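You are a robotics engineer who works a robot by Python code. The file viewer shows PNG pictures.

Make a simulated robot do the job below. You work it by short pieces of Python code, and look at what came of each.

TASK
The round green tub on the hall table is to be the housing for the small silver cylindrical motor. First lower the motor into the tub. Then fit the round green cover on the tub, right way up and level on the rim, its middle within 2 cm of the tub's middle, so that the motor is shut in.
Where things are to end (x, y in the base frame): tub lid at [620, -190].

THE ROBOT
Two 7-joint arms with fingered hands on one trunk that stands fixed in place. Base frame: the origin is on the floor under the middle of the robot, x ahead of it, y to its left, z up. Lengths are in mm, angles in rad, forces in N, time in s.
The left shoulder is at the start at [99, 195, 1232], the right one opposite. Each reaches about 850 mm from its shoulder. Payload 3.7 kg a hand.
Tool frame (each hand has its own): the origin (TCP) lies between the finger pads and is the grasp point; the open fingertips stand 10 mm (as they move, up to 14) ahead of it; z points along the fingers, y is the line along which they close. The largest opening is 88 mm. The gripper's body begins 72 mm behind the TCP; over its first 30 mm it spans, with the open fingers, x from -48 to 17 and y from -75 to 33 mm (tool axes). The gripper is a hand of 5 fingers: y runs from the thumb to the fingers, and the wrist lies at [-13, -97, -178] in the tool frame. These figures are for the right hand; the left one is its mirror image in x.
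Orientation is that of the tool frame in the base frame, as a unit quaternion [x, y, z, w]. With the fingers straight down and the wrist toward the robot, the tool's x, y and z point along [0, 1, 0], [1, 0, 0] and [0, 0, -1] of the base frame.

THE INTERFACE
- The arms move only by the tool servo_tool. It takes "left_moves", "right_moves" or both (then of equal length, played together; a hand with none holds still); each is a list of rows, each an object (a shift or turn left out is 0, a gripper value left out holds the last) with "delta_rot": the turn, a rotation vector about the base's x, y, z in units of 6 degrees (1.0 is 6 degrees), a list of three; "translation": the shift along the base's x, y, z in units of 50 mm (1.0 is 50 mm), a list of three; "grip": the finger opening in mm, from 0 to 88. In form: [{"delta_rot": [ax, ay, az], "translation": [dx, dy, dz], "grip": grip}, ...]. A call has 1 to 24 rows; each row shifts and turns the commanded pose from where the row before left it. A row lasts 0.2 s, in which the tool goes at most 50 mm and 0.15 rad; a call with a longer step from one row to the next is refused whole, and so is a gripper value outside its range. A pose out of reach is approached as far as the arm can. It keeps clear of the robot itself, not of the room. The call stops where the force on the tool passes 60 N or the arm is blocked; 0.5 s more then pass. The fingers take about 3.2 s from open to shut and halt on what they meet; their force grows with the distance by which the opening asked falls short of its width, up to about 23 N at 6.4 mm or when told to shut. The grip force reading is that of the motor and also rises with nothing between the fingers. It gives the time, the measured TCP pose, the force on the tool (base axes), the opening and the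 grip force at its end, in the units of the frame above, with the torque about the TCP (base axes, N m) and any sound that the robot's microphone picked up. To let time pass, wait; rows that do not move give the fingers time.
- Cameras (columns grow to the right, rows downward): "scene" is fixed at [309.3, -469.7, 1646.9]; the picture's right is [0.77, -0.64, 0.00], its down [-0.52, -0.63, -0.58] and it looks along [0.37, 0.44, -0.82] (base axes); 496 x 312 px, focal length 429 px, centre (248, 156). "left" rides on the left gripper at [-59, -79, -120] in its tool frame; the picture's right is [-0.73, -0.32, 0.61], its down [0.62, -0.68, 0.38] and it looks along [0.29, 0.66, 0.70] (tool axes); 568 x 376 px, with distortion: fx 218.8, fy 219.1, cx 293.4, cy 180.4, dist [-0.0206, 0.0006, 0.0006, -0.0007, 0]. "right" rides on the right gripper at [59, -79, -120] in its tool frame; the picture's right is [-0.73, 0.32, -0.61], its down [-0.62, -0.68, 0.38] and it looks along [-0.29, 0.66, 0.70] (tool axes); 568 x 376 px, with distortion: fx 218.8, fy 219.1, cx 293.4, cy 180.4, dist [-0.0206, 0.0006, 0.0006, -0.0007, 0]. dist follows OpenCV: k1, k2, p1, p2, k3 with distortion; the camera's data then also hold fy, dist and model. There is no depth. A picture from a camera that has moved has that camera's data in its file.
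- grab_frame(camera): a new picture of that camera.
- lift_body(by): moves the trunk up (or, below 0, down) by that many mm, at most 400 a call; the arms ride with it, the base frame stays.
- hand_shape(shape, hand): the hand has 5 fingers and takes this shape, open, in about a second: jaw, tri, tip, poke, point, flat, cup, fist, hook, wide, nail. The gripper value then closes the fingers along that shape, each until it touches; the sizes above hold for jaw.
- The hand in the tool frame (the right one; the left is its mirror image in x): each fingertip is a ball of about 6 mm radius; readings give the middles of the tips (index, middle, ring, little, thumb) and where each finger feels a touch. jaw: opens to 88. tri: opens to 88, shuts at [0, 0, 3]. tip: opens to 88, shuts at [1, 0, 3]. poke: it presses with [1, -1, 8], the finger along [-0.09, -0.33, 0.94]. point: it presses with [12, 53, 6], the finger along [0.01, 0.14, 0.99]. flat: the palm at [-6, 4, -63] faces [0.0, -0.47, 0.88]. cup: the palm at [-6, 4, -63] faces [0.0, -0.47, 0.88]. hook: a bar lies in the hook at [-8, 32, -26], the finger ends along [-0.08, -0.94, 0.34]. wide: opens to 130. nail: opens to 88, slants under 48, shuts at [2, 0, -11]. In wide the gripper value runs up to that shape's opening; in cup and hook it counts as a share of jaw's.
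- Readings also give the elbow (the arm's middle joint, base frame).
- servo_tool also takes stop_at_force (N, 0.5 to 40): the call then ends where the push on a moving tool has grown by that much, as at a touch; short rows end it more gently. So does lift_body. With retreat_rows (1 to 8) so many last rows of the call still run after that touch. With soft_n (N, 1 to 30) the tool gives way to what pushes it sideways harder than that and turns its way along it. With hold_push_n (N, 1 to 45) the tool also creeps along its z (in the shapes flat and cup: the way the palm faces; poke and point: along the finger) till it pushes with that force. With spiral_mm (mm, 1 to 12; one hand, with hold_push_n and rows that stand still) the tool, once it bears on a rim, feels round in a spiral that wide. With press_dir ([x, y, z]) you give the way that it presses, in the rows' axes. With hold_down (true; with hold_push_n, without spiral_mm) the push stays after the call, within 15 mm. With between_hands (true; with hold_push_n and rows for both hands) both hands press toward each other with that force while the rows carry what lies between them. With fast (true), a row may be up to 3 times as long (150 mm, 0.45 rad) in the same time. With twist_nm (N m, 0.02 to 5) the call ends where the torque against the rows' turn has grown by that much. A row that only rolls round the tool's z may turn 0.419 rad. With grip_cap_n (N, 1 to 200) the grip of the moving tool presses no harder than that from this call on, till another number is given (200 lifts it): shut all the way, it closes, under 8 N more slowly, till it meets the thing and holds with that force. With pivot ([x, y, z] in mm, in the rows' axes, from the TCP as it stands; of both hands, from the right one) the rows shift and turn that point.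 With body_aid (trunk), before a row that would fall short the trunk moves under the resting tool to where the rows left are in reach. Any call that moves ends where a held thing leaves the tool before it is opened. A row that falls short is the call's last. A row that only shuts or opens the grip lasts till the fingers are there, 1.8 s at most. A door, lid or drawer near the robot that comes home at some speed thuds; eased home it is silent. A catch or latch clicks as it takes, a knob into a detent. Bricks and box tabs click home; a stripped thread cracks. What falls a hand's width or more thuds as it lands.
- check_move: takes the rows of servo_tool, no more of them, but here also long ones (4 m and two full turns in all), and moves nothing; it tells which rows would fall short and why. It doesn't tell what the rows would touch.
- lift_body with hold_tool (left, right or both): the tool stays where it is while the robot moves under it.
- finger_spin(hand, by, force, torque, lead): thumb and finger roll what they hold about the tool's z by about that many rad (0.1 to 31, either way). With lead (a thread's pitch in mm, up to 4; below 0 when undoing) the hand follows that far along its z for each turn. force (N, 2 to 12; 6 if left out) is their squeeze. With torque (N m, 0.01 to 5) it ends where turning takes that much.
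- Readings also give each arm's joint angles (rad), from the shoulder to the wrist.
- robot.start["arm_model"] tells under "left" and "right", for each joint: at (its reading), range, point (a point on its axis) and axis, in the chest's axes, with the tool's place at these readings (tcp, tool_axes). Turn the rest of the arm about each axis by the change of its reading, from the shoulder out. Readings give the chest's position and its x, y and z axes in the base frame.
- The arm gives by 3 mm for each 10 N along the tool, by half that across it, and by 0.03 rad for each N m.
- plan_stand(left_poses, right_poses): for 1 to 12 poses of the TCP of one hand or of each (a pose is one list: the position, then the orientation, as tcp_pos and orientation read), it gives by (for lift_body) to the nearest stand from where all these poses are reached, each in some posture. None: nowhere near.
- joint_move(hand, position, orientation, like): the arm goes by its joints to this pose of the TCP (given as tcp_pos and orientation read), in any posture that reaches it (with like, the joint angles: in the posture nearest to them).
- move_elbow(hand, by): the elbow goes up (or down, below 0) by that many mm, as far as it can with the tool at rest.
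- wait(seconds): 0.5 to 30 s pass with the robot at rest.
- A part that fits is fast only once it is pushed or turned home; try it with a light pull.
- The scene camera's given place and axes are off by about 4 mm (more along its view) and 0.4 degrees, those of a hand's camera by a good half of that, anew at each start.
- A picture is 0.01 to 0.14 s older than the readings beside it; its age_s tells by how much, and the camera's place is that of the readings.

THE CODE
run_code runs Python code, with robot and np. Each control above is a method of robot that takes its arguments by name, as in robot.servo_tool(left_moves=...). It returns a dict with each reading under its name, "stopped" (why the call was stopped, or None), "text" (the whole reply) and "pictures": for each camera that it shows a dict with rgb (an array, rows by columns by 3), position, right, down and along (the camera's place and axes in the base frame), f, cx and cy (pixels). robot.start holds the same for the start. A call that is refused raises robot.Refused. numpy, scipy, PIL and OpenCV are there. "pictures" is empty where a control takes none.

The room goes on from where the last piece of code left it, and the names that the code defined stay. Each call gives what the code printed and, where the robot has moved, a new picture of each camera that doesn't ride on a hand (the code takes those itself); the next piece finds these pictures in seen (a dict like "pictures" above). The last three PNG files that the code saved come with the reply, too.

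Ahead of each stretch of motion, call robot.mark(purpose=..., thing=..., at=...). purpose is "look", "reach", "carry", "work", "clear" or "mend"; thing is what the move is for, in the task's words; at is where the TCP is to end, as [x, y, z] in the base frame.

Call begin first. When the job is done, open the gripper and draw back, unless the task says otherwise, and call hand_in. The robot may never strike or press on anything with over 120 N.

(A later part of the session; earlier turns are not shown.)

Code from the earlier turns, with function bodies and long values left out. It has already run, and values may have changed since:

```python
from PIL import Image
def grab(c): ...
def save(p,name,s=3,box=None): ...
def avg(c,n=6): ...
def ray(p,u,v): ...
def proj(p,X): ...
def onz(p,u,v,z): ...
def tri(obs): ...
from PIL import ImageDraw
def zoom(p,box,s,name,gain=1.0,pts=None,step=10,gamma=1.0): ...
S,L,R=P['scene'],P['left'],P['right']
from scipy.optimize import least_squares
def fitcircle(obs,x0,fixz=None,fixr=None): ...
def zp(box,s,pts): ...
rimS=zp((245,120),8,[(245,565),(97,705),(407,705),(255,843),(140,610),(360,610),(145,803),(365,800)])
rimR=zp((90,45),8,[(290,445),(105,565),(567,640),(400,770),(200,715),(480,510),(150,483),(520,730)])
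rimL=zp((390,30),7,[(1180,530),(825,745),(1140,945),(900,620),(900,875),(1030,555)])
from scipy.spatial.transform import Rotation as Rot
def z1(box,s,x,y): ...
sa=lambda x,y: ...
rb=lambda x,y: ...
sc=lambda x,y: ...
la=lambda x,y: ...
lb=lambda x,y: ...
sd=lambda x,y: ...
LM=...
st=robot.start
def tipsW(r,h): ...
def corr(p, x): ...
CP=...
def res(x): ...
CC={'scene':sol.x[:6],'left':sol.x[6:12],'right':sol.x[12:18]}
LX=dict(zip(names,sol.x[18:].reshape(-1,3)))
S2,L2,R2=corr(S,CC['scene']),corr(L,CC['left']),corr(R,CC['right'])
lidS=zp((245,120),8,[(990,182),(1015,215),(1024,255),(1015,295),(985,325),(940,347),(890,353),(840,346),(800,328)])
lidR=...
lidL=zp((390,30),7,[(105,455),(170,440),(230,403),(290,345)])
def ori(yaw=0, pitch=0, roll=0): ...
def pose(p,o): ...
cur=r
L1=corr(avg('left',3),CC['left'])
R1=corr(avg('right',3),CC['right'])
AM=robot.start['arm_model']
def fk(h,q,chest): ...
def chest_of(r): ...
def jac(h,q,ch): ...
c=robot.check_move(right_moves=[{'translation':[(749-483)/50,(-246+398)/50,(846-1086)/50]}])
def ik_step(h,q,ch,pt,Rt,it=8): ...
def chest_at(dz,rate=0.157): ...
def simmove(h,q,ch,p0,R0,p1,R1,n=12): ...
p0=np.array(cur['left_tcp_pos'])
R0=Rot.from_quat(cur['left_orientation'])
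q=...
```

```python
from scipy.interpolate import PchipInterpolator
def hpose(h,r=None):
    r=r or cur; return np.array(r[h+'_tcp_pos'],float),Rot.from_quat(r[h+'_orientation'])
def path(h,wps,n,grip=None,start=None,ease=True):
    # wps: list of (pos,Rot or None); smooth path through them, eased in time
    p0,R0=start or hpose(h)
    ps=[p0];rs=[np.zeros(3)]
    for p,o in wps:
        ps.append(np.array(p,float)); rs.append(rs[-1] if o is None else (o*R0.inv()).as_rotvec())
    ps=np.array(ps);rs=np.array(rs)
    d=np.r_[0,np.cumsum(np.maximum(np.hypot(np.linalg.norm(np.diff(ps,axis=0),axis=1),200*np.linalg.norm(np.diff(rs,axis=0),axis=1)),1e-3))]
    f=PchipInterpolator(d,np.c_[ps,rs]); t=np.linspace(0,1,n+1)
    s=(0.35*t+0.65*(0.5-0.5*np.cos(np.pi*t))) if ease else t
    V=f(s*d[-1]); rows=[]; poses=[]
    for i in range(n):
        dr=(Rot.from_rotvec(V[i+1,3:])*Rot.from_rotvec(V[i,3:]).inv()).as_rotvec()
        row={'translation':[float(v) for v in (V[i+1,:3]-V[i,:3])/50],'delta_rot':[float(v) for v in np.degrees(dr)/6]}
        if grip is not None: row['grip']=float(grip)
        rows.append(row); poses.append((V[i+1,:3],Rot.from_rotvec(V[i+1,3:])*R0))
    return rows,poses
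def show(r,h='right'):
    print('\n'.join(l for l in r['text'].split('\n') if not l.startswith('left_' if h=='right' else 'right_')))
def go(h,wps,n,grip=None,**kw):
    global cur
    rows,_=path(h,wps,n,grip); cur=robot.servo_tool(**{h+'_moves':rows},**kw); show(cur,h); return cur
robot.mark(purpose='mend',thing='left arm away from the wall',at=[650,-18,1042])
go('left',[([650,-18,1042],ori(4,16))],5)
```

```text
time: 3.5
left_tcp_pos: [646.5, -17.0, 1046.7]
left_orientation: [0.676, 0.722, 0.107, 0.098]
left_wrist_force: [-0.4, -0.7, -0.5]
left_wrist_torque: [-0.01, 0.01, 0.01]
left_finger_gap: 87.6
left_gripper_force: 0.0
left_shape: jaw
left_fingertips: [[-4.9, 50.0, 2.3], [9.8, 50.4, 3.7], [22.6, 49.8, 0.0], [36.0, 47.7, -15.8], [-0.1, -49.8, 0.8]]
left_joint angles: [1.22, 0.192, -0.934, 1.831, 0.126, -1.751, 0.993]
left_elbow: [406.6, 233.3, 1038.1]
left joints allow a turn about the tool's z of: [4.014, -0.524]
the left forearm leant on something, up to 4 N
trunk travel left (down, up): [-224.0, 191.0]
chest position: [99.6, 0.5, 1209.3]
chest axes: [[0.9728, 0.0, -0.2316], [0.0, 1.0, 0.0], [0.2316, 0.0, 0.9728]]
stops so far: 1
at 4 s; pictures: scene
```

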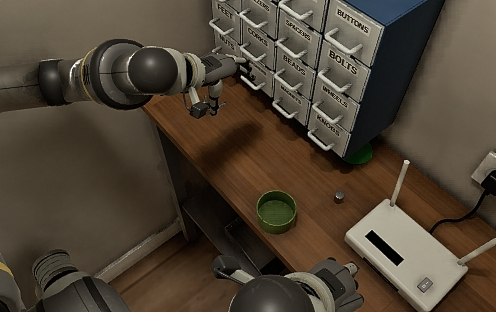

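```python
L3=corr(avg('left',4),CC['left'])
robot.mark(purpose='reach',thing='small silver cylindrical motor',at=[749,-246,846])
wps=[([715,-258,940],ori()),([746,-247,890],ori())]
rows,_=path('right',wps,13,40); print(max(np.linalg.norm(r['translation']) for r in rows)); print(robot.check_move(right_moves=rows)['text'])
go('right',wps,13,40)
R3=corr(avg('right',4),CC['right']); r3=cur
t=np.linspace(0,2*np.pi,24,endpoint=False)
def circ(c,r,z): return np.stack([c[0]+r*np.cos(t),c[1]+r*np.sin(t),0*t+z],1)
zoom(R3,(200,30,440,330),4,'a.png',1.2,gamma=.75,step=20,pts=list(proj(R3,circ([749.1,-245.9],10,852)))+list(proj(R3,tipsW(cur,'right')))+list(proj(R3,circ([875,-180],42,833))))
zoom(R3,(0,0,568,376),2,'b.png',1.2,gamma=.75,step=20)
zoom(L3,(0,0,568,376),2,'c.png',1.2,gamma=.75,step=20)
```

```text
0.7769517233748373
every row is in reach
right fingertips at the last pose, as now bent (base frame): [[795.0, -240.0, 887.0], [796.0, -254.0, 886.0], [740.0, -268.0, 935.0], [739.0, -278.0, 941.0], [696.0, -247.0, 888.0]]
time: 6.8
right_tcp_pos: [746.5, -245.9, 890.0]
right_orientation: [0.708, 0.706, -0.001, -0.002]
right_wrist_force: [-0.8, 0.4, -0.4]
right_wrist_torque: [0.0, 0.01, -0.03]
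right_finger_gap: 39.6
right_gripper_force: 0.0
right_shape: tri
right_fingertips: [[7.2, 25.9, 3.7], [-6.7, 25.7, 4.0], [-20.8, -6.1, -46.0], [-29.5, -7.4, -50.9], [-0.1, -27.3, 1.8]]
right_joint angles: [1.096, 0.545, -0.695, 1.264, 0.614, -1.159, 0.412]
right_elbow: [359.5, -349.5, 1029.5]
right joints allow a turn about the tool's z of: [1.571, -1.222]
trunk travel left (down, up): [-224.0, 191.0]
chest position: [99.6, 0.4, 1209.2]
chest axes: [[0.9728, 0.0001, -0.2316], [0.0, 1.0, 0.0001], [0.2316, -0.0001, 0.9728]]
stops so far: 1
at 7 s; pictures: scene, a.png, b.png, c.png
```

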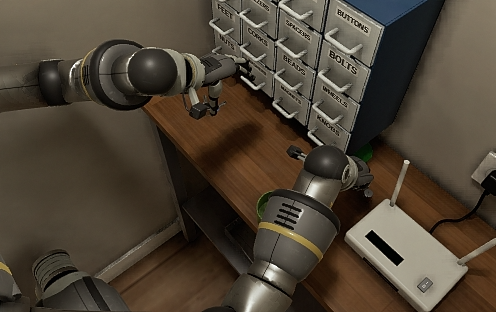

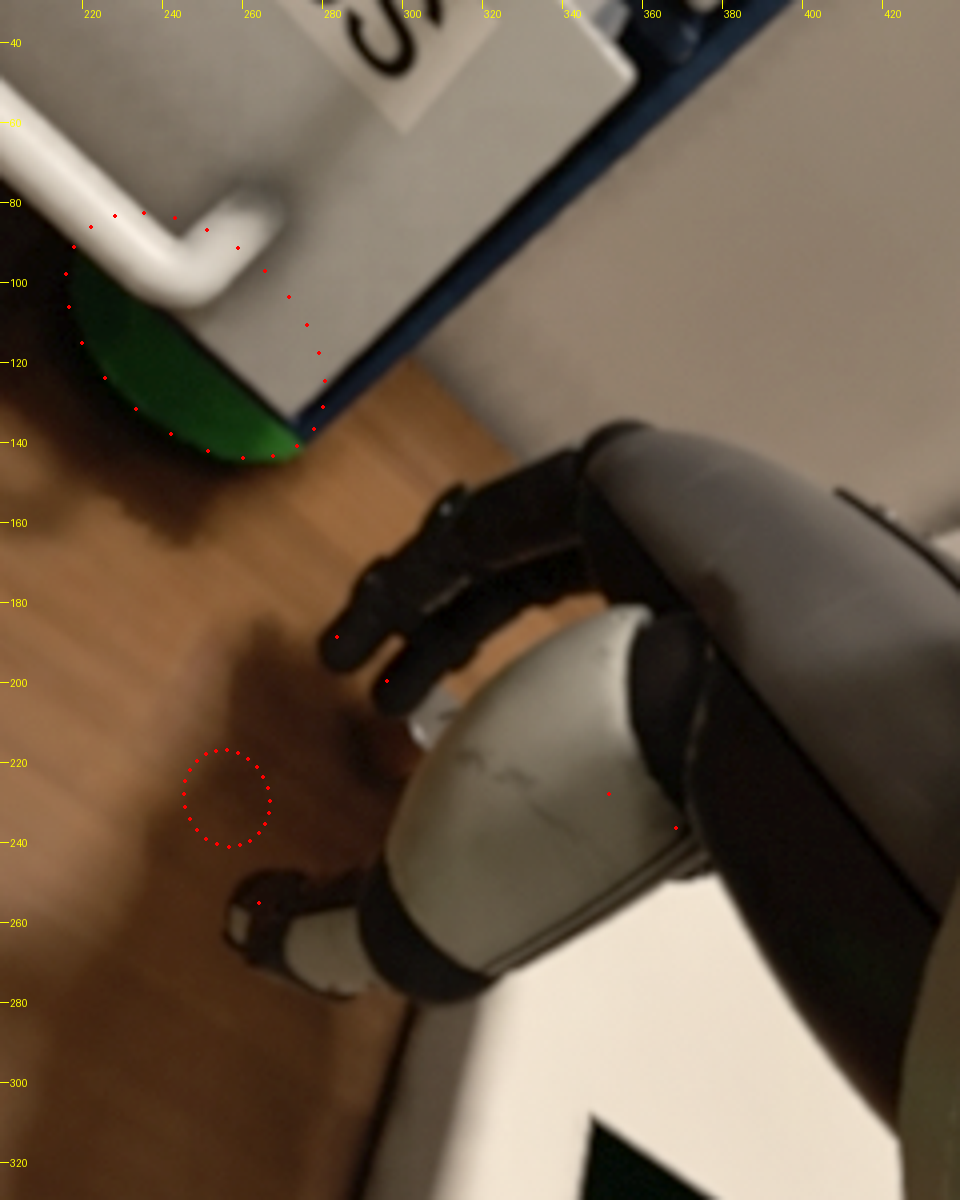

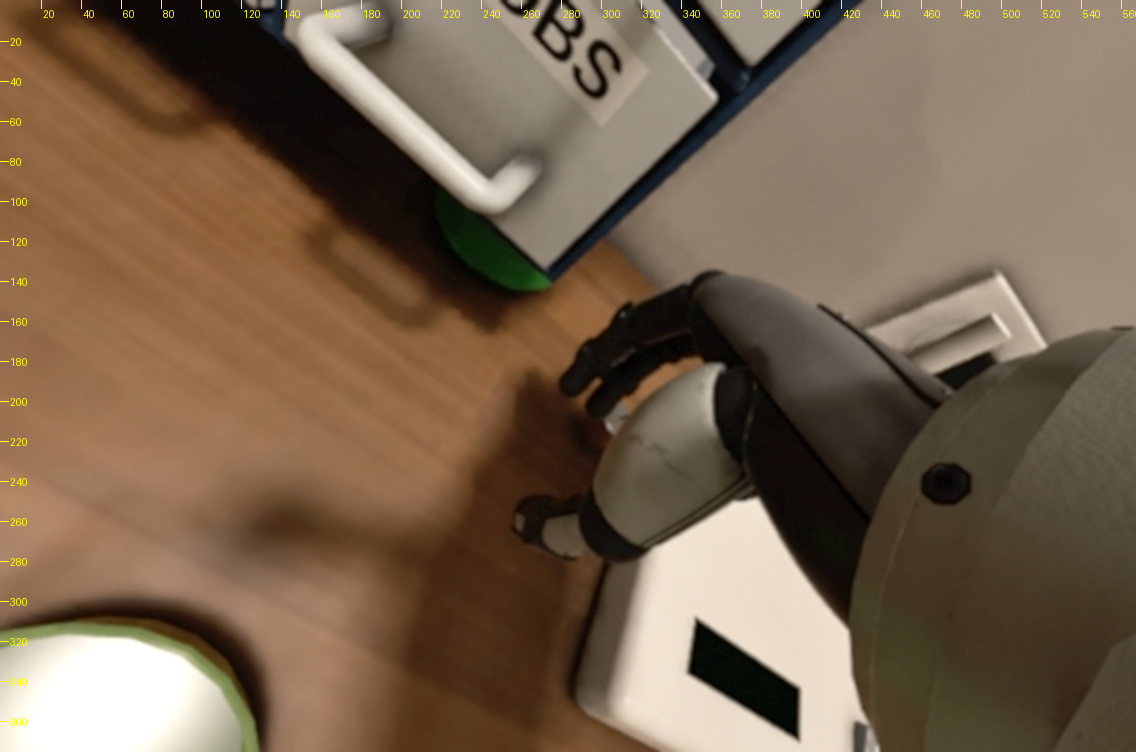

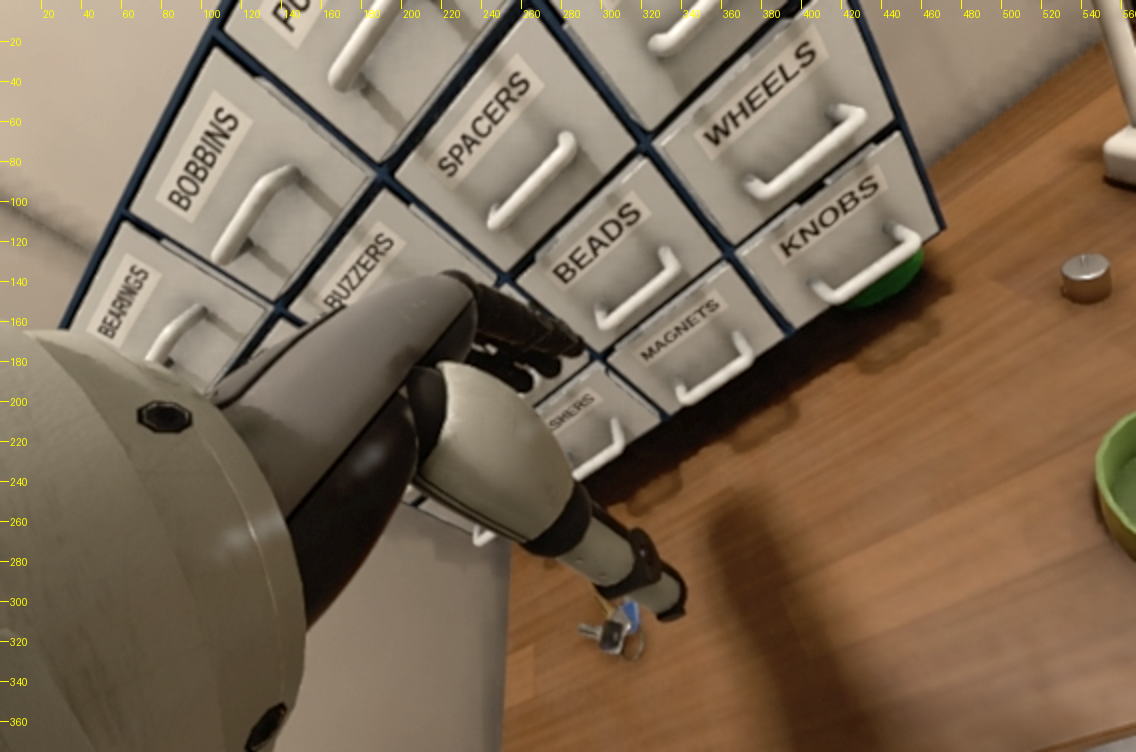

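```python
L4=corr(avg('left',4),CC['left']);S4=corr(avg('scene',4),CC['scene']);R4=corr(avg('right',4),CC['right'])
zoom(L4,(400,0,568,300),4,'a.png',1.2,gamma=.75,step=10,pts=list(proj(L4,circ([749.1,-245.9],10,852))))
zoom(S4,(245,120,425,260),7,'b.png',1.2,gamma=.75,pts=list(proj(S4,circ([749.1,-245.9],10,852))))
zoom(R4,(240,160,360,280),8,'c.png',1.3,gamma=.65)
print(onz(R4,311,212,852),proj(L3,[749.1,-245.9,852]))
```

```text
[ 800.06516604 -290.43369201  852.        ] [[544.57943867 133.34832306]]
at 7 s; pictures: a.png, b.png, c.png
```

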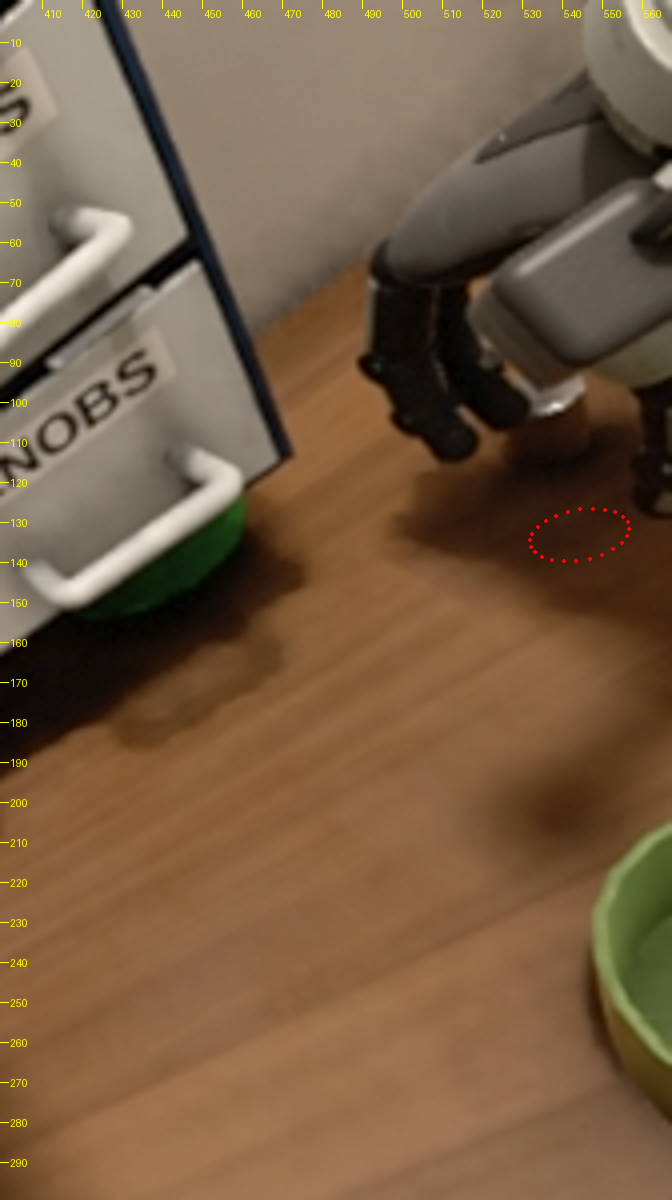

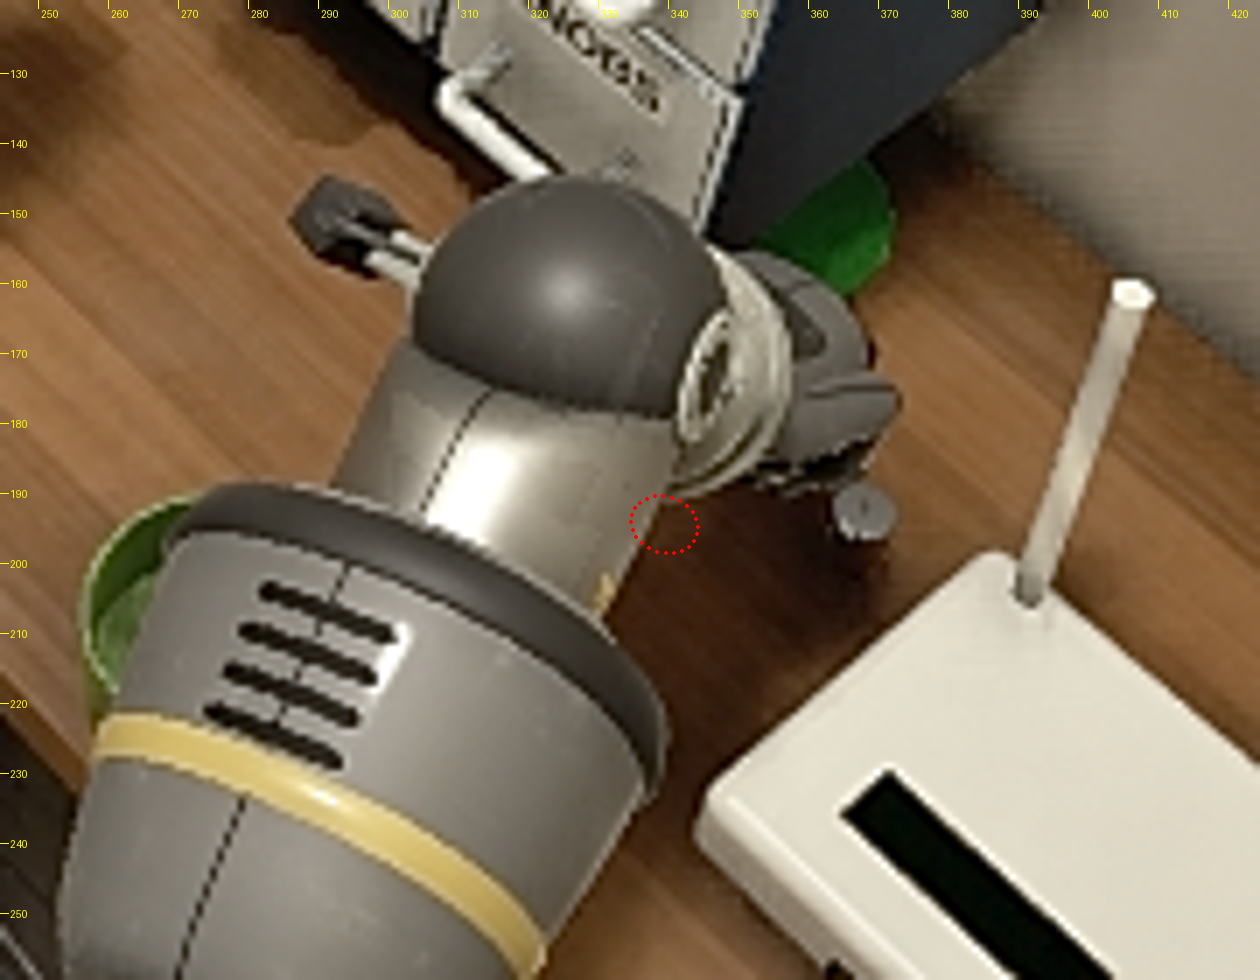

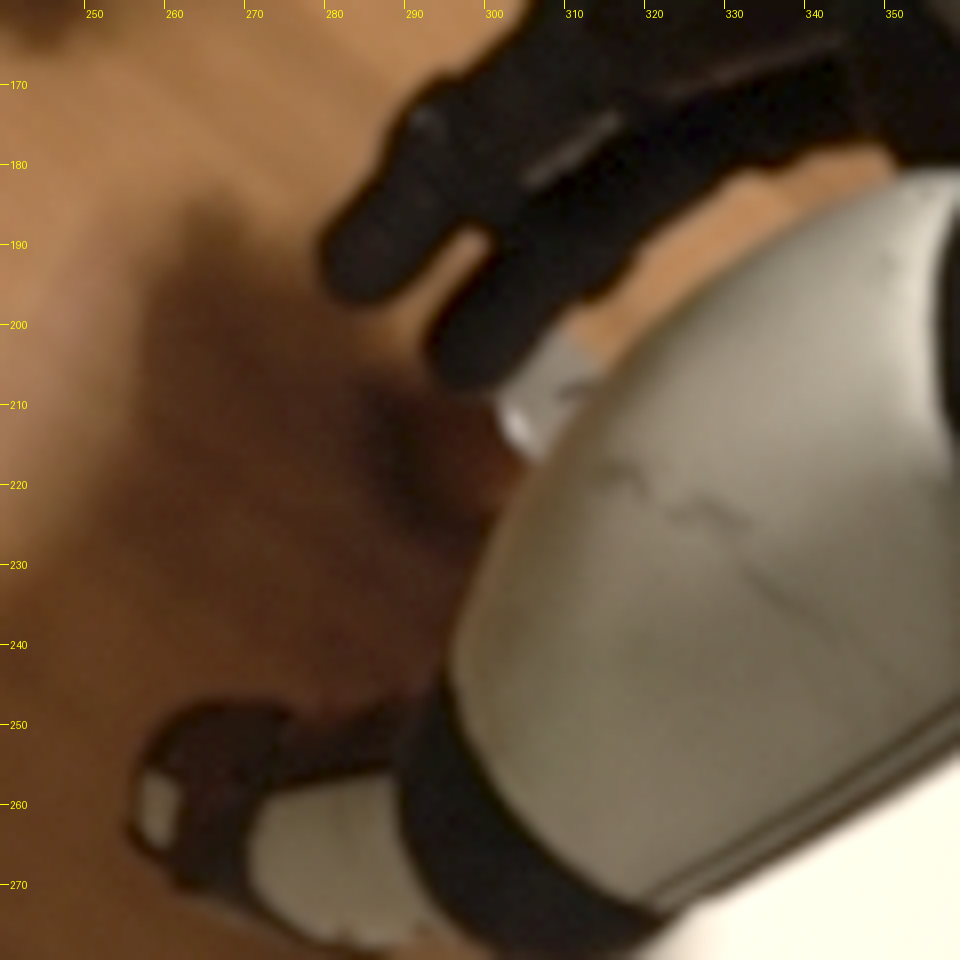

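```python
print('motor',tri([(S4,)+z1((245,120),7,865,514),(R4,)+z1((240,160),8,562,395)]), onz(S4,*z1((245,120),7,865,514),852),onz(R4,*z1((240,160),8,562,395),852))
print('ant base',tri([(S4,391.5,204.3),(R2,250.7,123.2),(R1,260.5,113.5)]), onz(S4,391.5,204.3,866))
print('ant top',tri([(S4,406.3,161.6),(R2,276.8,80),(R1,289,64.5)]))
print('router',[onz(S4,u,v,864).round() for u,v in [(386,198),(345.5,232.5),(467,268),(428,311)]])
print('cab',tri([(S2,343.5,159.5),(R2,208,76.5),(L2,449.5,55),(R4,274.5,140),(L4,472.7,113.5)]))
print('khr',tri([(S2,)+sd(465,1042)[1:],(R4,246,98),(L4,456.5,120)]))
def caps_hand(tips):
    tips=np.array(tips,float); C=[]
    ax=np.array([0,.602,.798]);W=np.array([-13,-97,-178.])
    C+=[('wrist',W,W,38),('flange',W+30*ax,W+65*ax,37)]
    mcp=np.array([[9,26,-62],[-8,28,-62],[-24,25,-63],[-38,19,-66.]])
    for i,x in enumerate((2,-8,-20,-30)): C.append(('palm%d'%i,np.array([x,-35,-98.]),mcp[i],11 if i in(0,3) else 14))
    for i in range(4):
        d=tips[i]-mcp[i]; Ld=np.linalg.norm(d); a,b=(36,37) if i<3 else (32,32)
        m=(a*a-b*b+Ld*Ld)/(2*Ld); hh=np.sqrt(max(a*a-m*m,0)); n=np.array([0,d[2],-d[1]]); n/=np.linalg.norm(n)
        pip=mcp[i]+d/Ld*m+n*hh
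        C+=[('prox%d'%i,mcp[i],pip,8),('dist%d'%i,pip,tips[i],6.5)]
    tb=np.array([0,-30,-78.]); tm=tb+(tips[4]-tb)*.45+[0,-7,0]
    C+=[('thumb0',tb,tm,13),('thumb1',tm,tips[4],7.5)]
    cam=np.array([59,-79,-120.])-10*np.array([-.29,.66,.70])
    C+=[('cam',cam,cam,20),('camarm',cam+[0,-8,-12],W+55*ax,8)]
    return C
def draw_caps(p,C,pos,o,box,s,name,extra=None):
    zoom(p,box,s,name,1.2,gamma=.7,step=20); im=Image.open(name); d=ImageDraw.Draw(im)
    for nm,a,b,r in C:
        for u in (0,.5,1):
            X=o.apply(a+(b-a)*u)+pos; v=X-p['position']; D=np.linalg.norm(v); v/=D
            if D<r*1.3 or v@p['along']<.3: continue
            e1=np.cross(v,[0,0,1.]);e1/=np.linalg.norm(e1);e2=np.cross(v,e1)
            c=proj(p,X+r*(np.outer(np.cos(t),e1)+np.outer(np.sin(t),e2))); c=(c-box[:2]+.5)*s
            d.line([tuple(x) for x in c]+[tuple(c[0])],fill='cyan')
    im.save(name)
C=caps_hand(cur['right_fingertips']); pos,o=hpose('right')
draw_caps(L4,C,pos,o,(440,0,568,160),6,'a.png'); draw_caps(S4,C,pos,o,(270,130,400,220),9,'b.png'); draw_caps(R4,C,pos,o,(230,110,568,376),3,'c.png')
```

```text
motor (array([ 795.6, -283.7,  858.5]), [1.0, 1.0]) [ 798.39911175 -282.51040782  852.        ] [ 802.24590772 -287.74877204  852.        ]
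ant base (array([ 799.5, -335.7,  876.3]), [0.6, 1.9, 1.5]) [ 805.95733093 -334.59069193  866.        ]
ant top (array([ 808.9, -319.2, 1001.6]), [0.2, 0.9, 0.8])
router [array([ 810., -317.,  864.]), array([ 688., -316.,  864.]), array([ 809., -512.,  864.]), array([ 688., -513.,  864.])]
cab (array([ 791.3, -207.3,  900.6]), [0.5, 0.4, 1.1, 1.9, 1.5])
khr (array([ 764.1, -177. ,  933.2]), [1.4, 2.0, 1.5])
at 7 s; pictures: a.png, b.png, c.png
```

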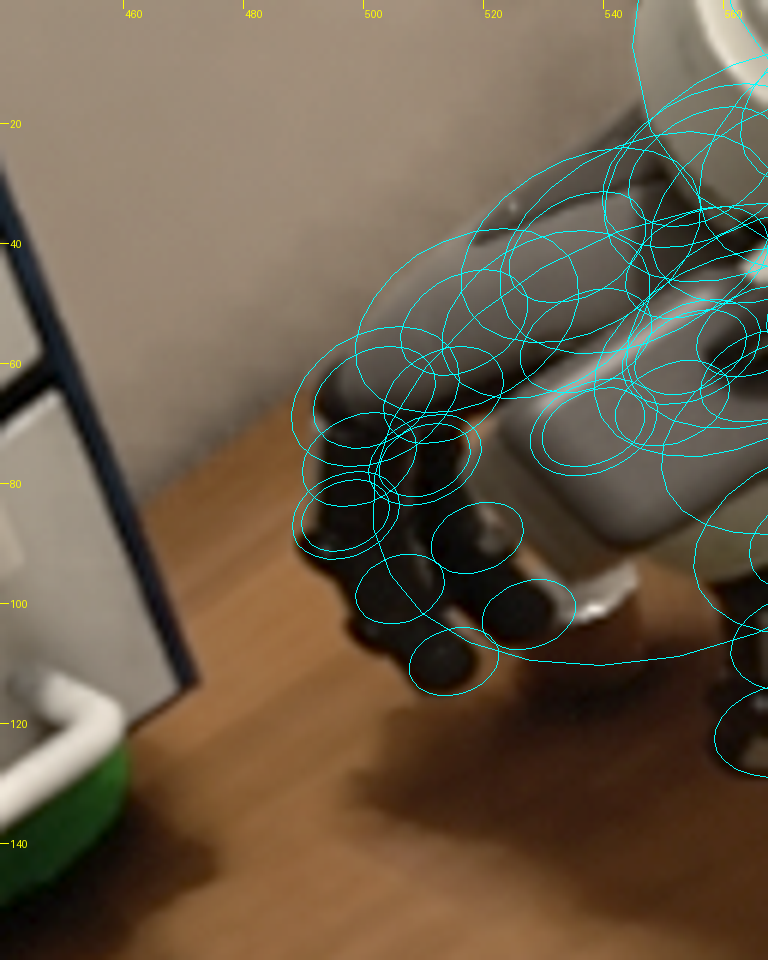

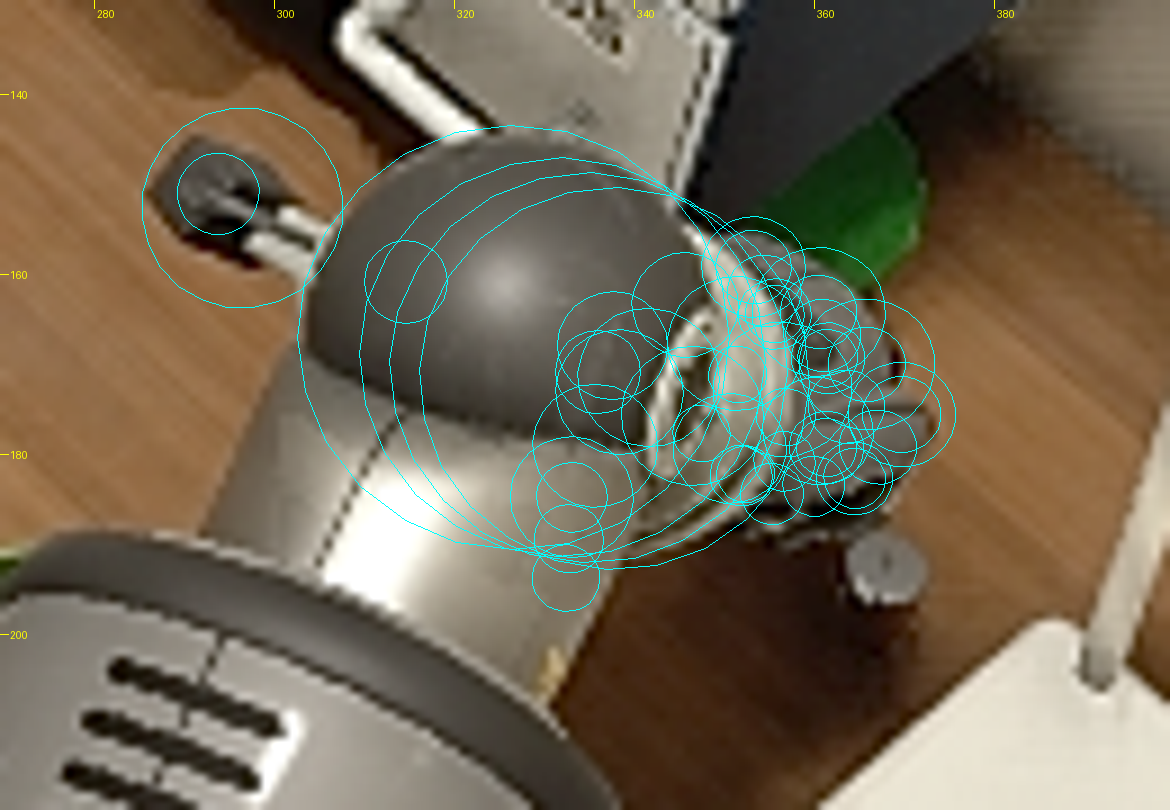

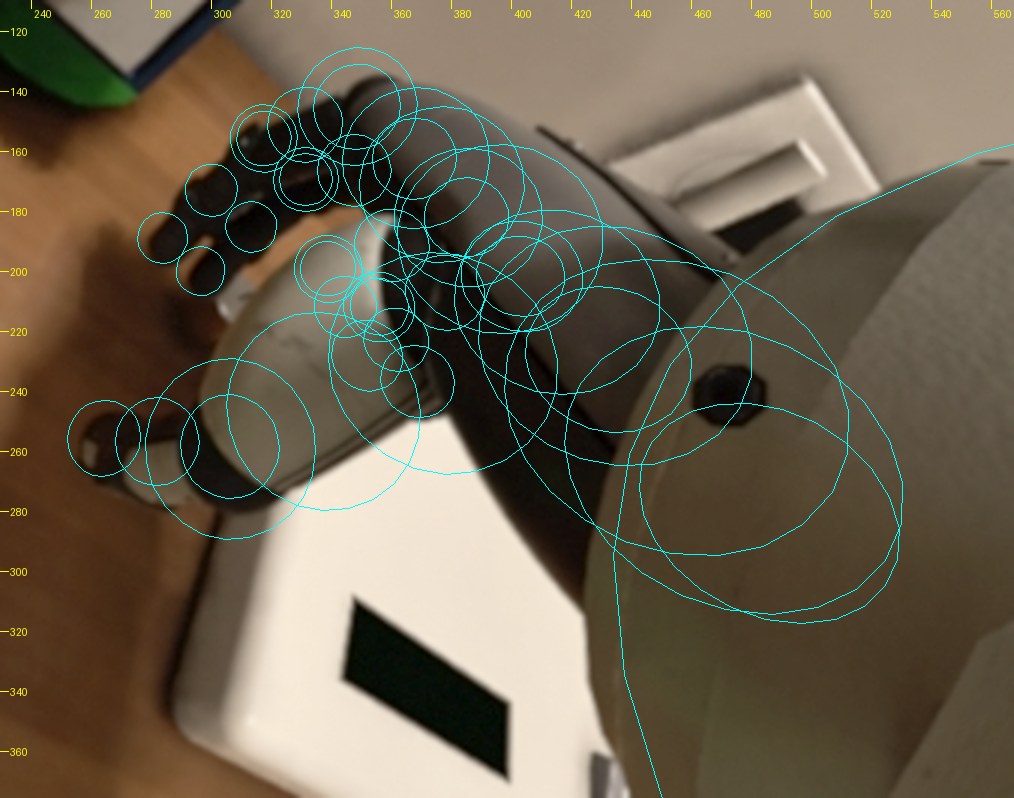

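```python
zoom(R4,(270,270,440,376),7,'a.png',1.0,gamma=.9)
zoom(L3,(400,50,568,170),7,'b.png',1.2,gamma=.75)
zoom(L1,(400,0,568,170),6,'c.png',1.2,gamma=.75)
print(proj(R4,[LX[k] for k in ('d1','d2','d3','d4','khr','khl','cabc')]).round(1))
```

```text
[[343.8 305.3]
 [343.4 336.4]
 [396.5 340.5]
 [400.3 371.2]
 [240.2  95.3]
 [153.5  14.9]
 [271.6 138.4]]
at 7 s; pictures: a.png, b.png, c.png
```

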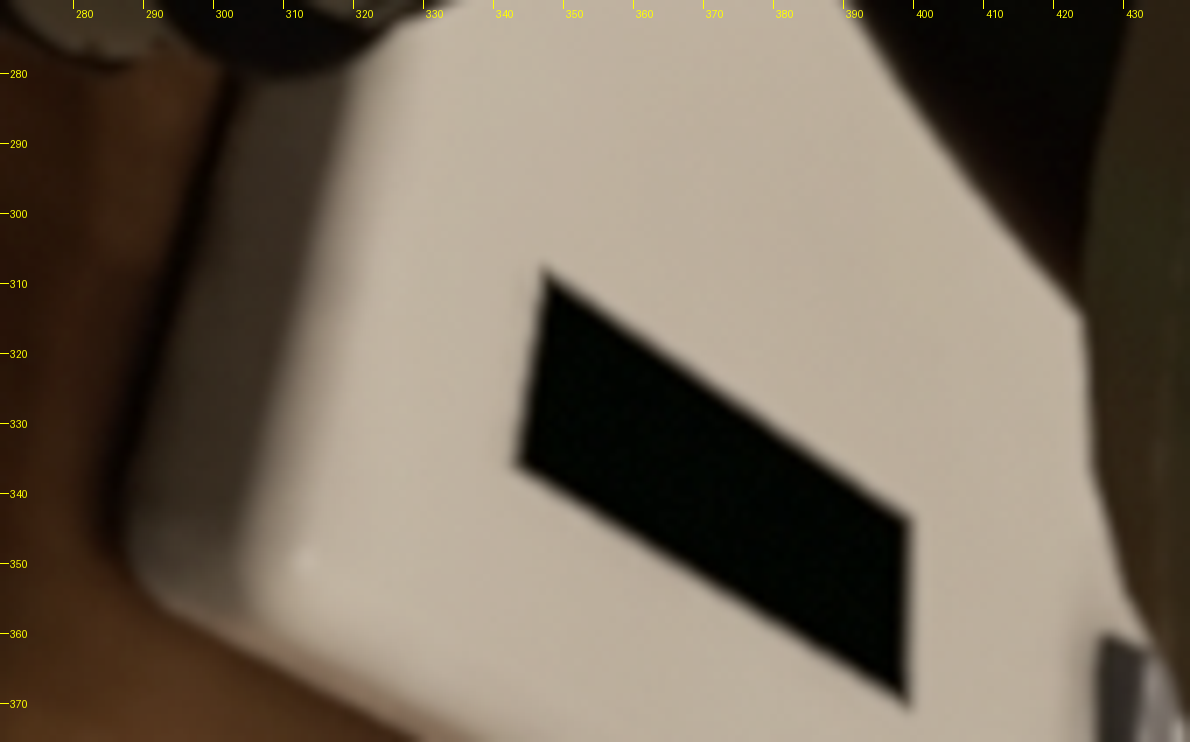

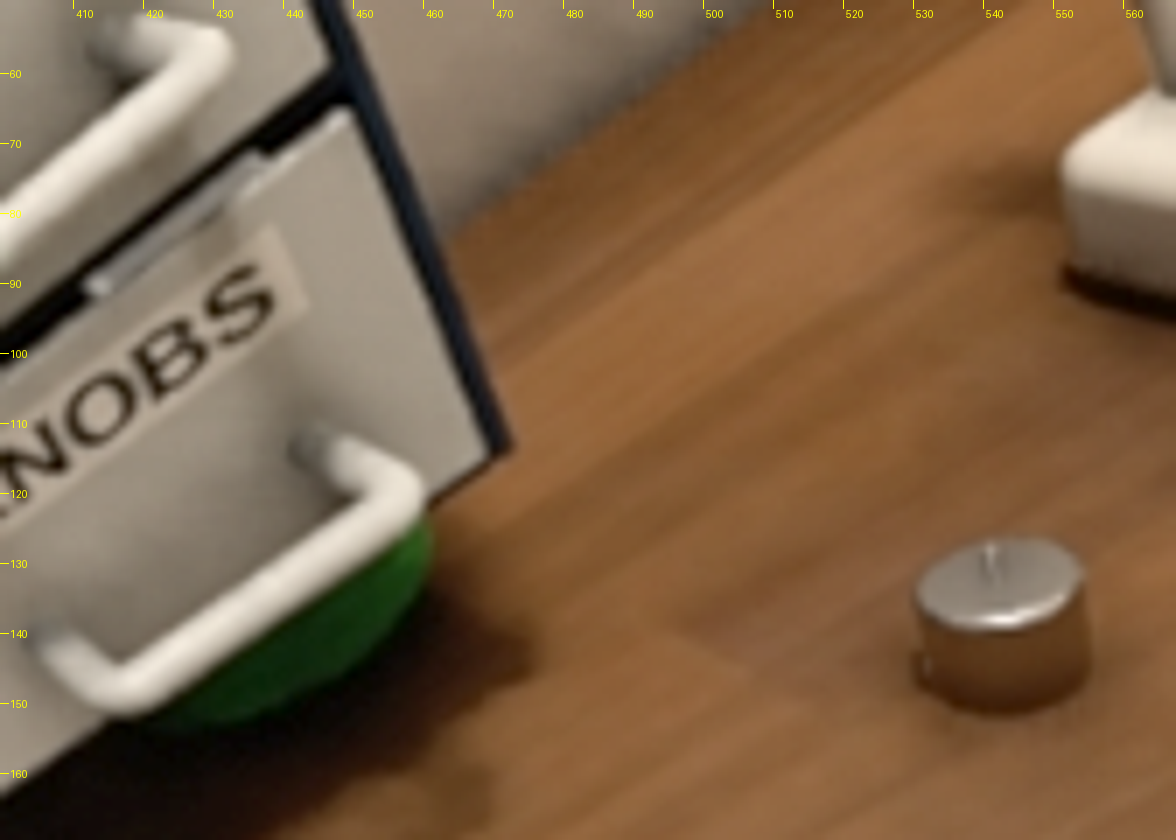

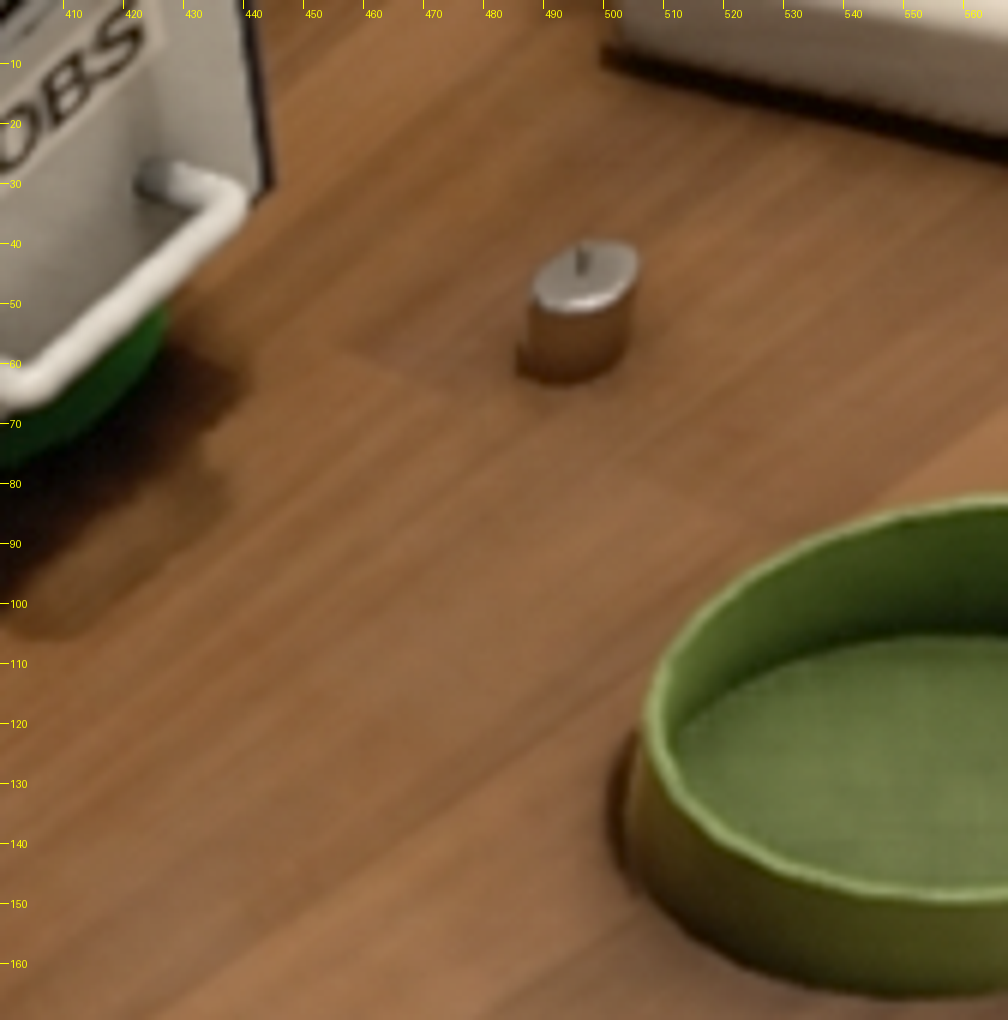

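```python
def uncorr(p,x):
    q=dict(p); M2=np.stack([p['right'],p['down'],p['along']],1); M=M2@Rot.from_rotvec(np.radians(x[3:6])).as_matrix().T
    q['position']=p['position']-M@x[:3]; q['right'],q['down'],q['along']=M.T; return q
RAW={'S':S,'L':L,'R':R,'L1':uncorr(L1,CC['left']),'L3':uncorr(L3,CC['left']),'R1':uncorr(R1,CC['right']),'R4':uncorr(R4,CC['right'])}
ra=lambda x,y:('R4',)+z1((270,270),7,x,y); l3=lambda x,y:('L3',)+z1((400,50),7,x,y); l1=lambda x,y:('L1',)+z1((400,0),6,x,y)
LM['d1'].append(ra(543,266));LM['d2'].append(ra(515,465));LM['d3'].append(ra(912,517));LM['d4'].append(ra(909,711))
LM['motor']+=[l3(1000,584),l1(585,276)]
LM['cabc']+=[l3(513,451),l1(275,187),('R4',274.3,140)]
LM['khr']+=[l3(399,494),l1(226,202),('R4',244.7,97.2)]
LM['khl']+=[l3(122,689),l1(28,385),('R4',158,15.5)]
LM['ant'].append(('R1',289,64.5))
LM['motor2']=[('S',)+z1((270,130),9,887,570),('R4',310.3,208.8)]
LM.pop('tcorner')
t4=tipsW(r3,'right')
CP+=[('R4',t4[0],284.5,191.5),('R4',t4[1],298,202.5),('L3',t4[0],513,109.5),('L3',t4[1],525.8,101.5)]
def BA():
    global CC,LX,CAM
    names=list(LM); views=list(RAW); ci={'S':0,'L':1,'R':2}
    X0=np.array([tri([(RAW[c],u,v) for c,u,v in LM[n]])[0] for n in names]); nv=len(views)
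    def cams(x): return {c:corr(RAW[c],x[6*ci[c[0]]:6*ci[c[0]]+6]+x[18+6*i:24+6*i]) for i,c in enumerate(views)}
    def res(x):
        cm=cams(x); X=x[18+6*nv:].reshape(-1,3); out=[]
        for c in views:
            ob=[(X[k],u,v) for k,n in enumerate(names) for cc,u,v in LM[n] if cc==c]
            if ob: out+=list(((proj(cm[c],[o[0] for o in ob])-[o[1:] for o in ob])/0.5).ravel())
        for c,Xi,u,v in CP: out+=list((proj(cm[c],Xi)[0]-[u,v])/2)
        out+=list(x[:6]/[3,3,6,.3,.3,.3])+list(x[6:12]/[2,2,3,.25,.25,.25])+list(x[12:18]/[2,2,3,.25,.25,.25])
        out+=list((x[18:18+6*nv].reshape(-1,6)/[.6,.6,.6,.08,.08,.08]).ravel())
        D=dict(zip(names,X))
        for a,b in [('khr','wl'),('khl','wr'),('mr','ml'),('mr','khr'),('d1','d3'),('d2','d4'),('d1','d2')]: out.append((D[a][2]-D[b][2])/.5)
        out.append((D['motor'][2]-D['motor2'][2])/1.5)
        return np.array(out)
    s=least_squares(res,np.r_[np.zeros(18+6*nv),X0.ravel()],loss='soft_l1')
    print(s.x[:18].reshape(3,6).round(2),np.abs(s.fun).max().round(1),round(s.cost,1))
    CC={'scene':s.x[:6],'left':s.x[6:12],'right':s.x[12:18]}; CAM=cams(s.x); LX=dict(zip(names,s.x[18+6*nv:].reshape(-1,3)))
BA()
for n in ('motor','motor2','cabc','khr','khl','ant','d1','d2','blue','keyt','keyt2','sock'): print(n,LX[n].round(1))
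S2,L2,R2=CAM['S'],CAM['L'],CAM['R']
rim=fitcircle([(S2,rimS),(R2,rimR),(L2,rimL)],[620,-190,850,45]);print('rim',rim[0])
lidR4=zp((200,30),4,[(78,255),(70,305),(90,365),(140,420),(200,455),(255,464),(300,452)])
print('lid',fitcircle([(S2,lidS),(R2,lidR),(L2,lidL),(CAM['R4'],lidR4)],[870,-180,835,42]))
for z in (830,832,834,836): print(z,'motor base r',np.hypot(*(onz(CAM['L3'],*l3(1000,716)[1:],z)[:2]-LX['motor'][:2])).round(1),[round(np.hypot(*(onz(p,u,v,z)[:2]-rim[0][:2])),1) for p,u,v in [(S2,276,233.5),(R2,133,152.5),(L2,550,178.5),(CAM['L1'],552,166)]])
print('motor top r',[np.hypot(*(onz(CAM['L3'],*l3(*a)[1:],LX['motor'][2])[:2]-LX['motor'][:2])).round(1) for a in [(916,592),(1084,575),(990,630),(1015,538)]])
print('router',[onz(S2,u,v,866).round() for u,v in [(386,198),(345.5,232.5),(391.5,204.3)]])
```

```text
[[-0.2   2.19  2.65 -0.31  0.08  0.14]
 [-0.2  -0.85 -1.4  -0.02  0.01 -0.03]
 [ 1.52 -1.    0.12  0.07  0.29 -0.05]] 2.5 18.6
motor [ 747.7 -245.6  854.8]
motor2 [ 799.2 -283.8  856.2]
cabc [ 789.9 -207.   901.9]
khr [ 762.6 -176.5  934.6]
khl [ 762.  -126.4  935.6]
ant [ 809.7 -318.3 1001.4]
d1 [ 730.8 -344.9  868. ]
d2 [ 709.5 -345.1  868.2]
blue [704.1 129.7 831.1]
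keyt [738.3 132.7 832.2]
keyt2 [710.8 186.2 832.5]
sock [ 941.8 -404.5  920.5]
rim [ 618.2 -189.   870.3   39.4]
lid (array([ 873.2, -179.9,  834.5,   42.1]), array([ 0.2,  0.5,  0.2, -0.1, -1. , -1.2, -1.1, -0.9, -0.8,  0.6,  0.9,
        0.4, -0.1,  0.1, -0.3,  0.2,  0.1, -0.3, -0.8, -0.6, -0. , -0.3,
        0.5, -0.7,  0.2,  1.2,  1. ,  0.7,  0. , -0.1]))
830 motor base r 8.7 [np.float64(38.4), np.float64(39.7), np.float64(40.2), np.float64(41.2)]
832 motor base r 10.3 [np.float64(39.4), np.float64(40.8), np.float64(41.0), np.float64(42.1)]
834 motor base r 11.9 [np.float64(40.3), np.float64(41.9), np.float64(41.9), np.float64(43.0)]
836 motor base r 13.5 [np.float64(41.2), np.float64(42.9), np.float64(42.7), np.float64(43.9)]
motor top r [np.float64(10.1), np.float64(9.3), np.float64(10.3), np.float64(9.7)]
router [array([ 809., -317.,  866.]), array([ 688., -316.,  866.]), array([ 807., -334.,  866.])]
at 7 s; pictures: none, as the robot has not moved
```

```python
TZ=831.5
def dbox(X,lo,hi):
    d=np.maximum(np.array(lo)-X,X-np.array(hi)); return np.linalg.norm(np.maximum(d,0),axis=1)+np.minimum(d.max(1),0)
def dseg(X,a,b,r):
    a=np.array(a,float);b=np.array(b,float);u=np.clip((X-a)@(b-a)/((b-a)@(b-a)),0,1); return np.linalg.norm(X-a-np.outer(u,b-a),axis=1)-r
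TUB=np.array([618.5,-189.])
def dtub(X):
    rr=np.abs(np.hypot(X[:,0]-TUB[0],X[:,1]-TUB[1])-39.5)-1.6; dz=X[:,2]-870.5
    return np.hypot(np.maximum(rr,0),np.maximum(dz,0))
OBS={'cab':lambda X:dbox(X,[789,-207.5,901],[950,240,1250]),
 'handle':lambda X:np.min([dbox(X,[757,-181.5,z-5],[790,220,z+5]) for z in (935,1020,1105,1190)],0),
 'ant':lambda X:dseg(X,[806,-334,866],[809.7,-318.3,1001],5),
 'router':lambda X:dbox(X,[684,-515,800],[813,-313,868]),
 'tub':dtub,'wall':lambda X:946-X[:,0],'table':lambda X:dbox(X,[570,-600,790],[950,285,TZ])}
def pts_of(C):
    N=[];Pp=[];Rr=[]
    for nm,a,b,r in C:
        k=max(1,int(np.linalg.norm(b-a)/5))
        for u in np.linspace(0,1,k+1): N.append(nm);Pp.append(a+(b-a)*u);Rr.append(r)
    return np.array(N),np.array(Pp),np.array(Rr)
def clear(HP,pos,o,skip=()):
    N,Pp,Rr=HP; X=o.apply(Pp)+pos; out={}
    for k,f in OBS.items():
        if k in skip: continue
        d=f(X)-Rr; i=d.argmin(); out[k]=(round(float(d[i]),1),str(N[i]))
    return out
HP=pts_of(caps_hand(cur['right_fingertips']))
M=np.array([799.5,-284,848.])
resl=[]
for yaw in range(-30,41,10):
  for pitch in (0,10,20):
    for roll in (0,-10,-15,-20,-25,-30):
        o=ori(yaw,pitch,roll); pos=M-o.apply([0,0,3]); c=clear(HP,pos,o,('table',)); resl.append((min(v[0] for v in c.values()),yaw,pitch,roll,c))
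for pitch in (0,10,20):
    for x in sorted([x for x in resl if x[2]==pitch],key=lambda x:-x[0])[:6]: print(x[:4],{k:v for k,v in x[4].items() if v[0]<30})
```

```text
(19.1, 0, 0, -25) {'cab': (21.1, 'flange'), 'handle': (23.1, 'cam'), 'ant': (20.7, 'prox3'), 'router': (19.1, 'dist1')}
(17.3, 10, 0, -30) {'cab': (20.8, 'palm0'), 'ant': (28.4, 'prox3'), 'router': (17.3, 'thumb1')}
(17.2, 10, 0, -25) {'cab': (25.9, 'palm0'), 'ant': (24.9, 'prox3'), 'router': (17.2, 'thumb1')}
(17.1, 10, 0, -20) {'ant': (19.2, 'palm3'), 'router': (17.1, 'thumb1')}
(16.6, 0, 0, -20) {'cab': (28.0, 'flange'), 'handle': (24.0, 'cam'), 'ant': (16.6, 'palm3'), 'router': (19.0, 'dist1')}
(15.7, 0, 0, -30) {'cab': (15.7, 'flange'), 'handle': (19.3, 'flange'), 'ant': (24.6, 'prox3'), 'router': (19.3, 'dist1')}
(19.8, 0, 10, -25) {'cab': (26.8, 'palm0'), 'ant': (19.8, 'prox3'), 'router': (19.9, 'thumb1')}
(19.6, 0, 10, -30) {'cab': (20.9, 'palm0'), 'ant': (24.1, 'prox3'), 'router': (19.6, 'thumb1')}
(16.3, -10, 10, -25) {'cab': (23.0, 'palm0'), 'handle': (25.1, 'cam'), 'ant': (17.5, 'prox3'), 'router': (16.3, 'dist1')}
(15.8, -10, 10, -30) {'cab': (16.8, 'palm0'), 'handle': (15.8, 'flange'), 'ant': (21.8, 'prox3'), 'router': (16.8, 'dist1')}
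(15.5, 10, 10, -20) {'ant': (16.6, 'palm3'), 'router': (15.5, 'thumb1')}
(15.3, 0, 10, -20) {'ant': (15.3, 'palm3'), 'router': (20.2, 'thumb1')}
(18.6, -10, 20, -30) {'cab': (19.6, 'palm0'), 'handle': (29.6, 'flange'), 'ant': (23.6, 'prox3'), 'router': (18.6, 'dist1'), 'tub': (26.9, 'cam')}
(17.9, 0, 20, -25) {'cab': (27.8, 'palm0'), 'ant': (19.9, 'prox3'), 'router': (17.9, 'thumb1'), 'tub': (18.6, 'cam')}
(17.8, -10, 20, -25) {'cab': (25.1, 'palm0'), 'ant': (19.4, 'prox3'), 'router': (17.8, 'dist1')}
(15.6, 0, 20, -20) {'ant': (15.6, 'prox3'), 'router': (18.6, 'thumb1'), 'tub': (26.2, 'cam')}
(15.3, -10, 20, -20) {'ant': (15.3, 'prox3'), 'router': (16.9, 'dist1')}
(14.1, 10, 20, -20) {'ant': (16.7, 'palm3'), 'router': (14.1, 'thumb1'), 'tub': (24.7, 'cam')}
at 7 s; pictures: none, as the robot has not moved
```

```python
oM=ori(5,0,-22); M=np.array([799.5,-284,846.]); GM=M-oM.apply([0,-.5,3]); print(GM)
def pclear(HP,poses,skip=()):
    out={}
    for p,o in poses:
        for k,v in clear(HP,p,o,skip).items():
            if k not in out or v[0]<out[k][0]: out[k]=v
    return out
PRE=GM+[0,12,32]
wps=[(PRE,oM)]
rows,poses=path('right',wps,6); print(pclear(HP,poses)); print(clear(HP,GM,oM))
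rows2,_=path('right',[(GM,oM)],4,start=(PRE,oM))
print(robot.check_move(right_moves=rows+rows2)['text'])
for off in ([0,0],[0,-4],[0,-8],[-2,-8]): print(off,clear(HP,np.r_[TUB+off,852],oM)['tub'])
```

```text
[ 799.90015    -282.83687882  848.78155156]
{'cab': (17.7, 'palm0'), 'handle': (24.9, 'flange'), 'ant': (26.0, 'palm3'), 'router': (33.1, 'thumb1'), 'tub': (74.9, 'thumb1'), 'wall': (96.2, 'prox1'), 'table': (36.7, 'dist0')}
{'cab': (29.7, 'palm0'), 'handle': (31.8, 'cam'), 'ant': (21.0, 'palm3'), 'router': (19.5, 'thumb1'), 'tub': (66.1, 'cam'), 'wall': (96.2, 'prox1'), 'table': (4.7, 'dist0')}
every row is in reach
right fingertips at the last pose, as now bent (base frame): [[825.0, -276.0, 843.0], [826.0, -289.0, 848.0], [794.0, -286.0, 899.0], [793.0, -293.0, 907.0], [773.0, -287.0, 846.0]]
[0, 0] (-6.5, 'dist0')
[0, -4] (-6.5, 'dist0')
[0, -8] (-5.8, 'dist0')
[-2, -8] (-4.9, 'dist0')
at 7 s; pictures: scene
```

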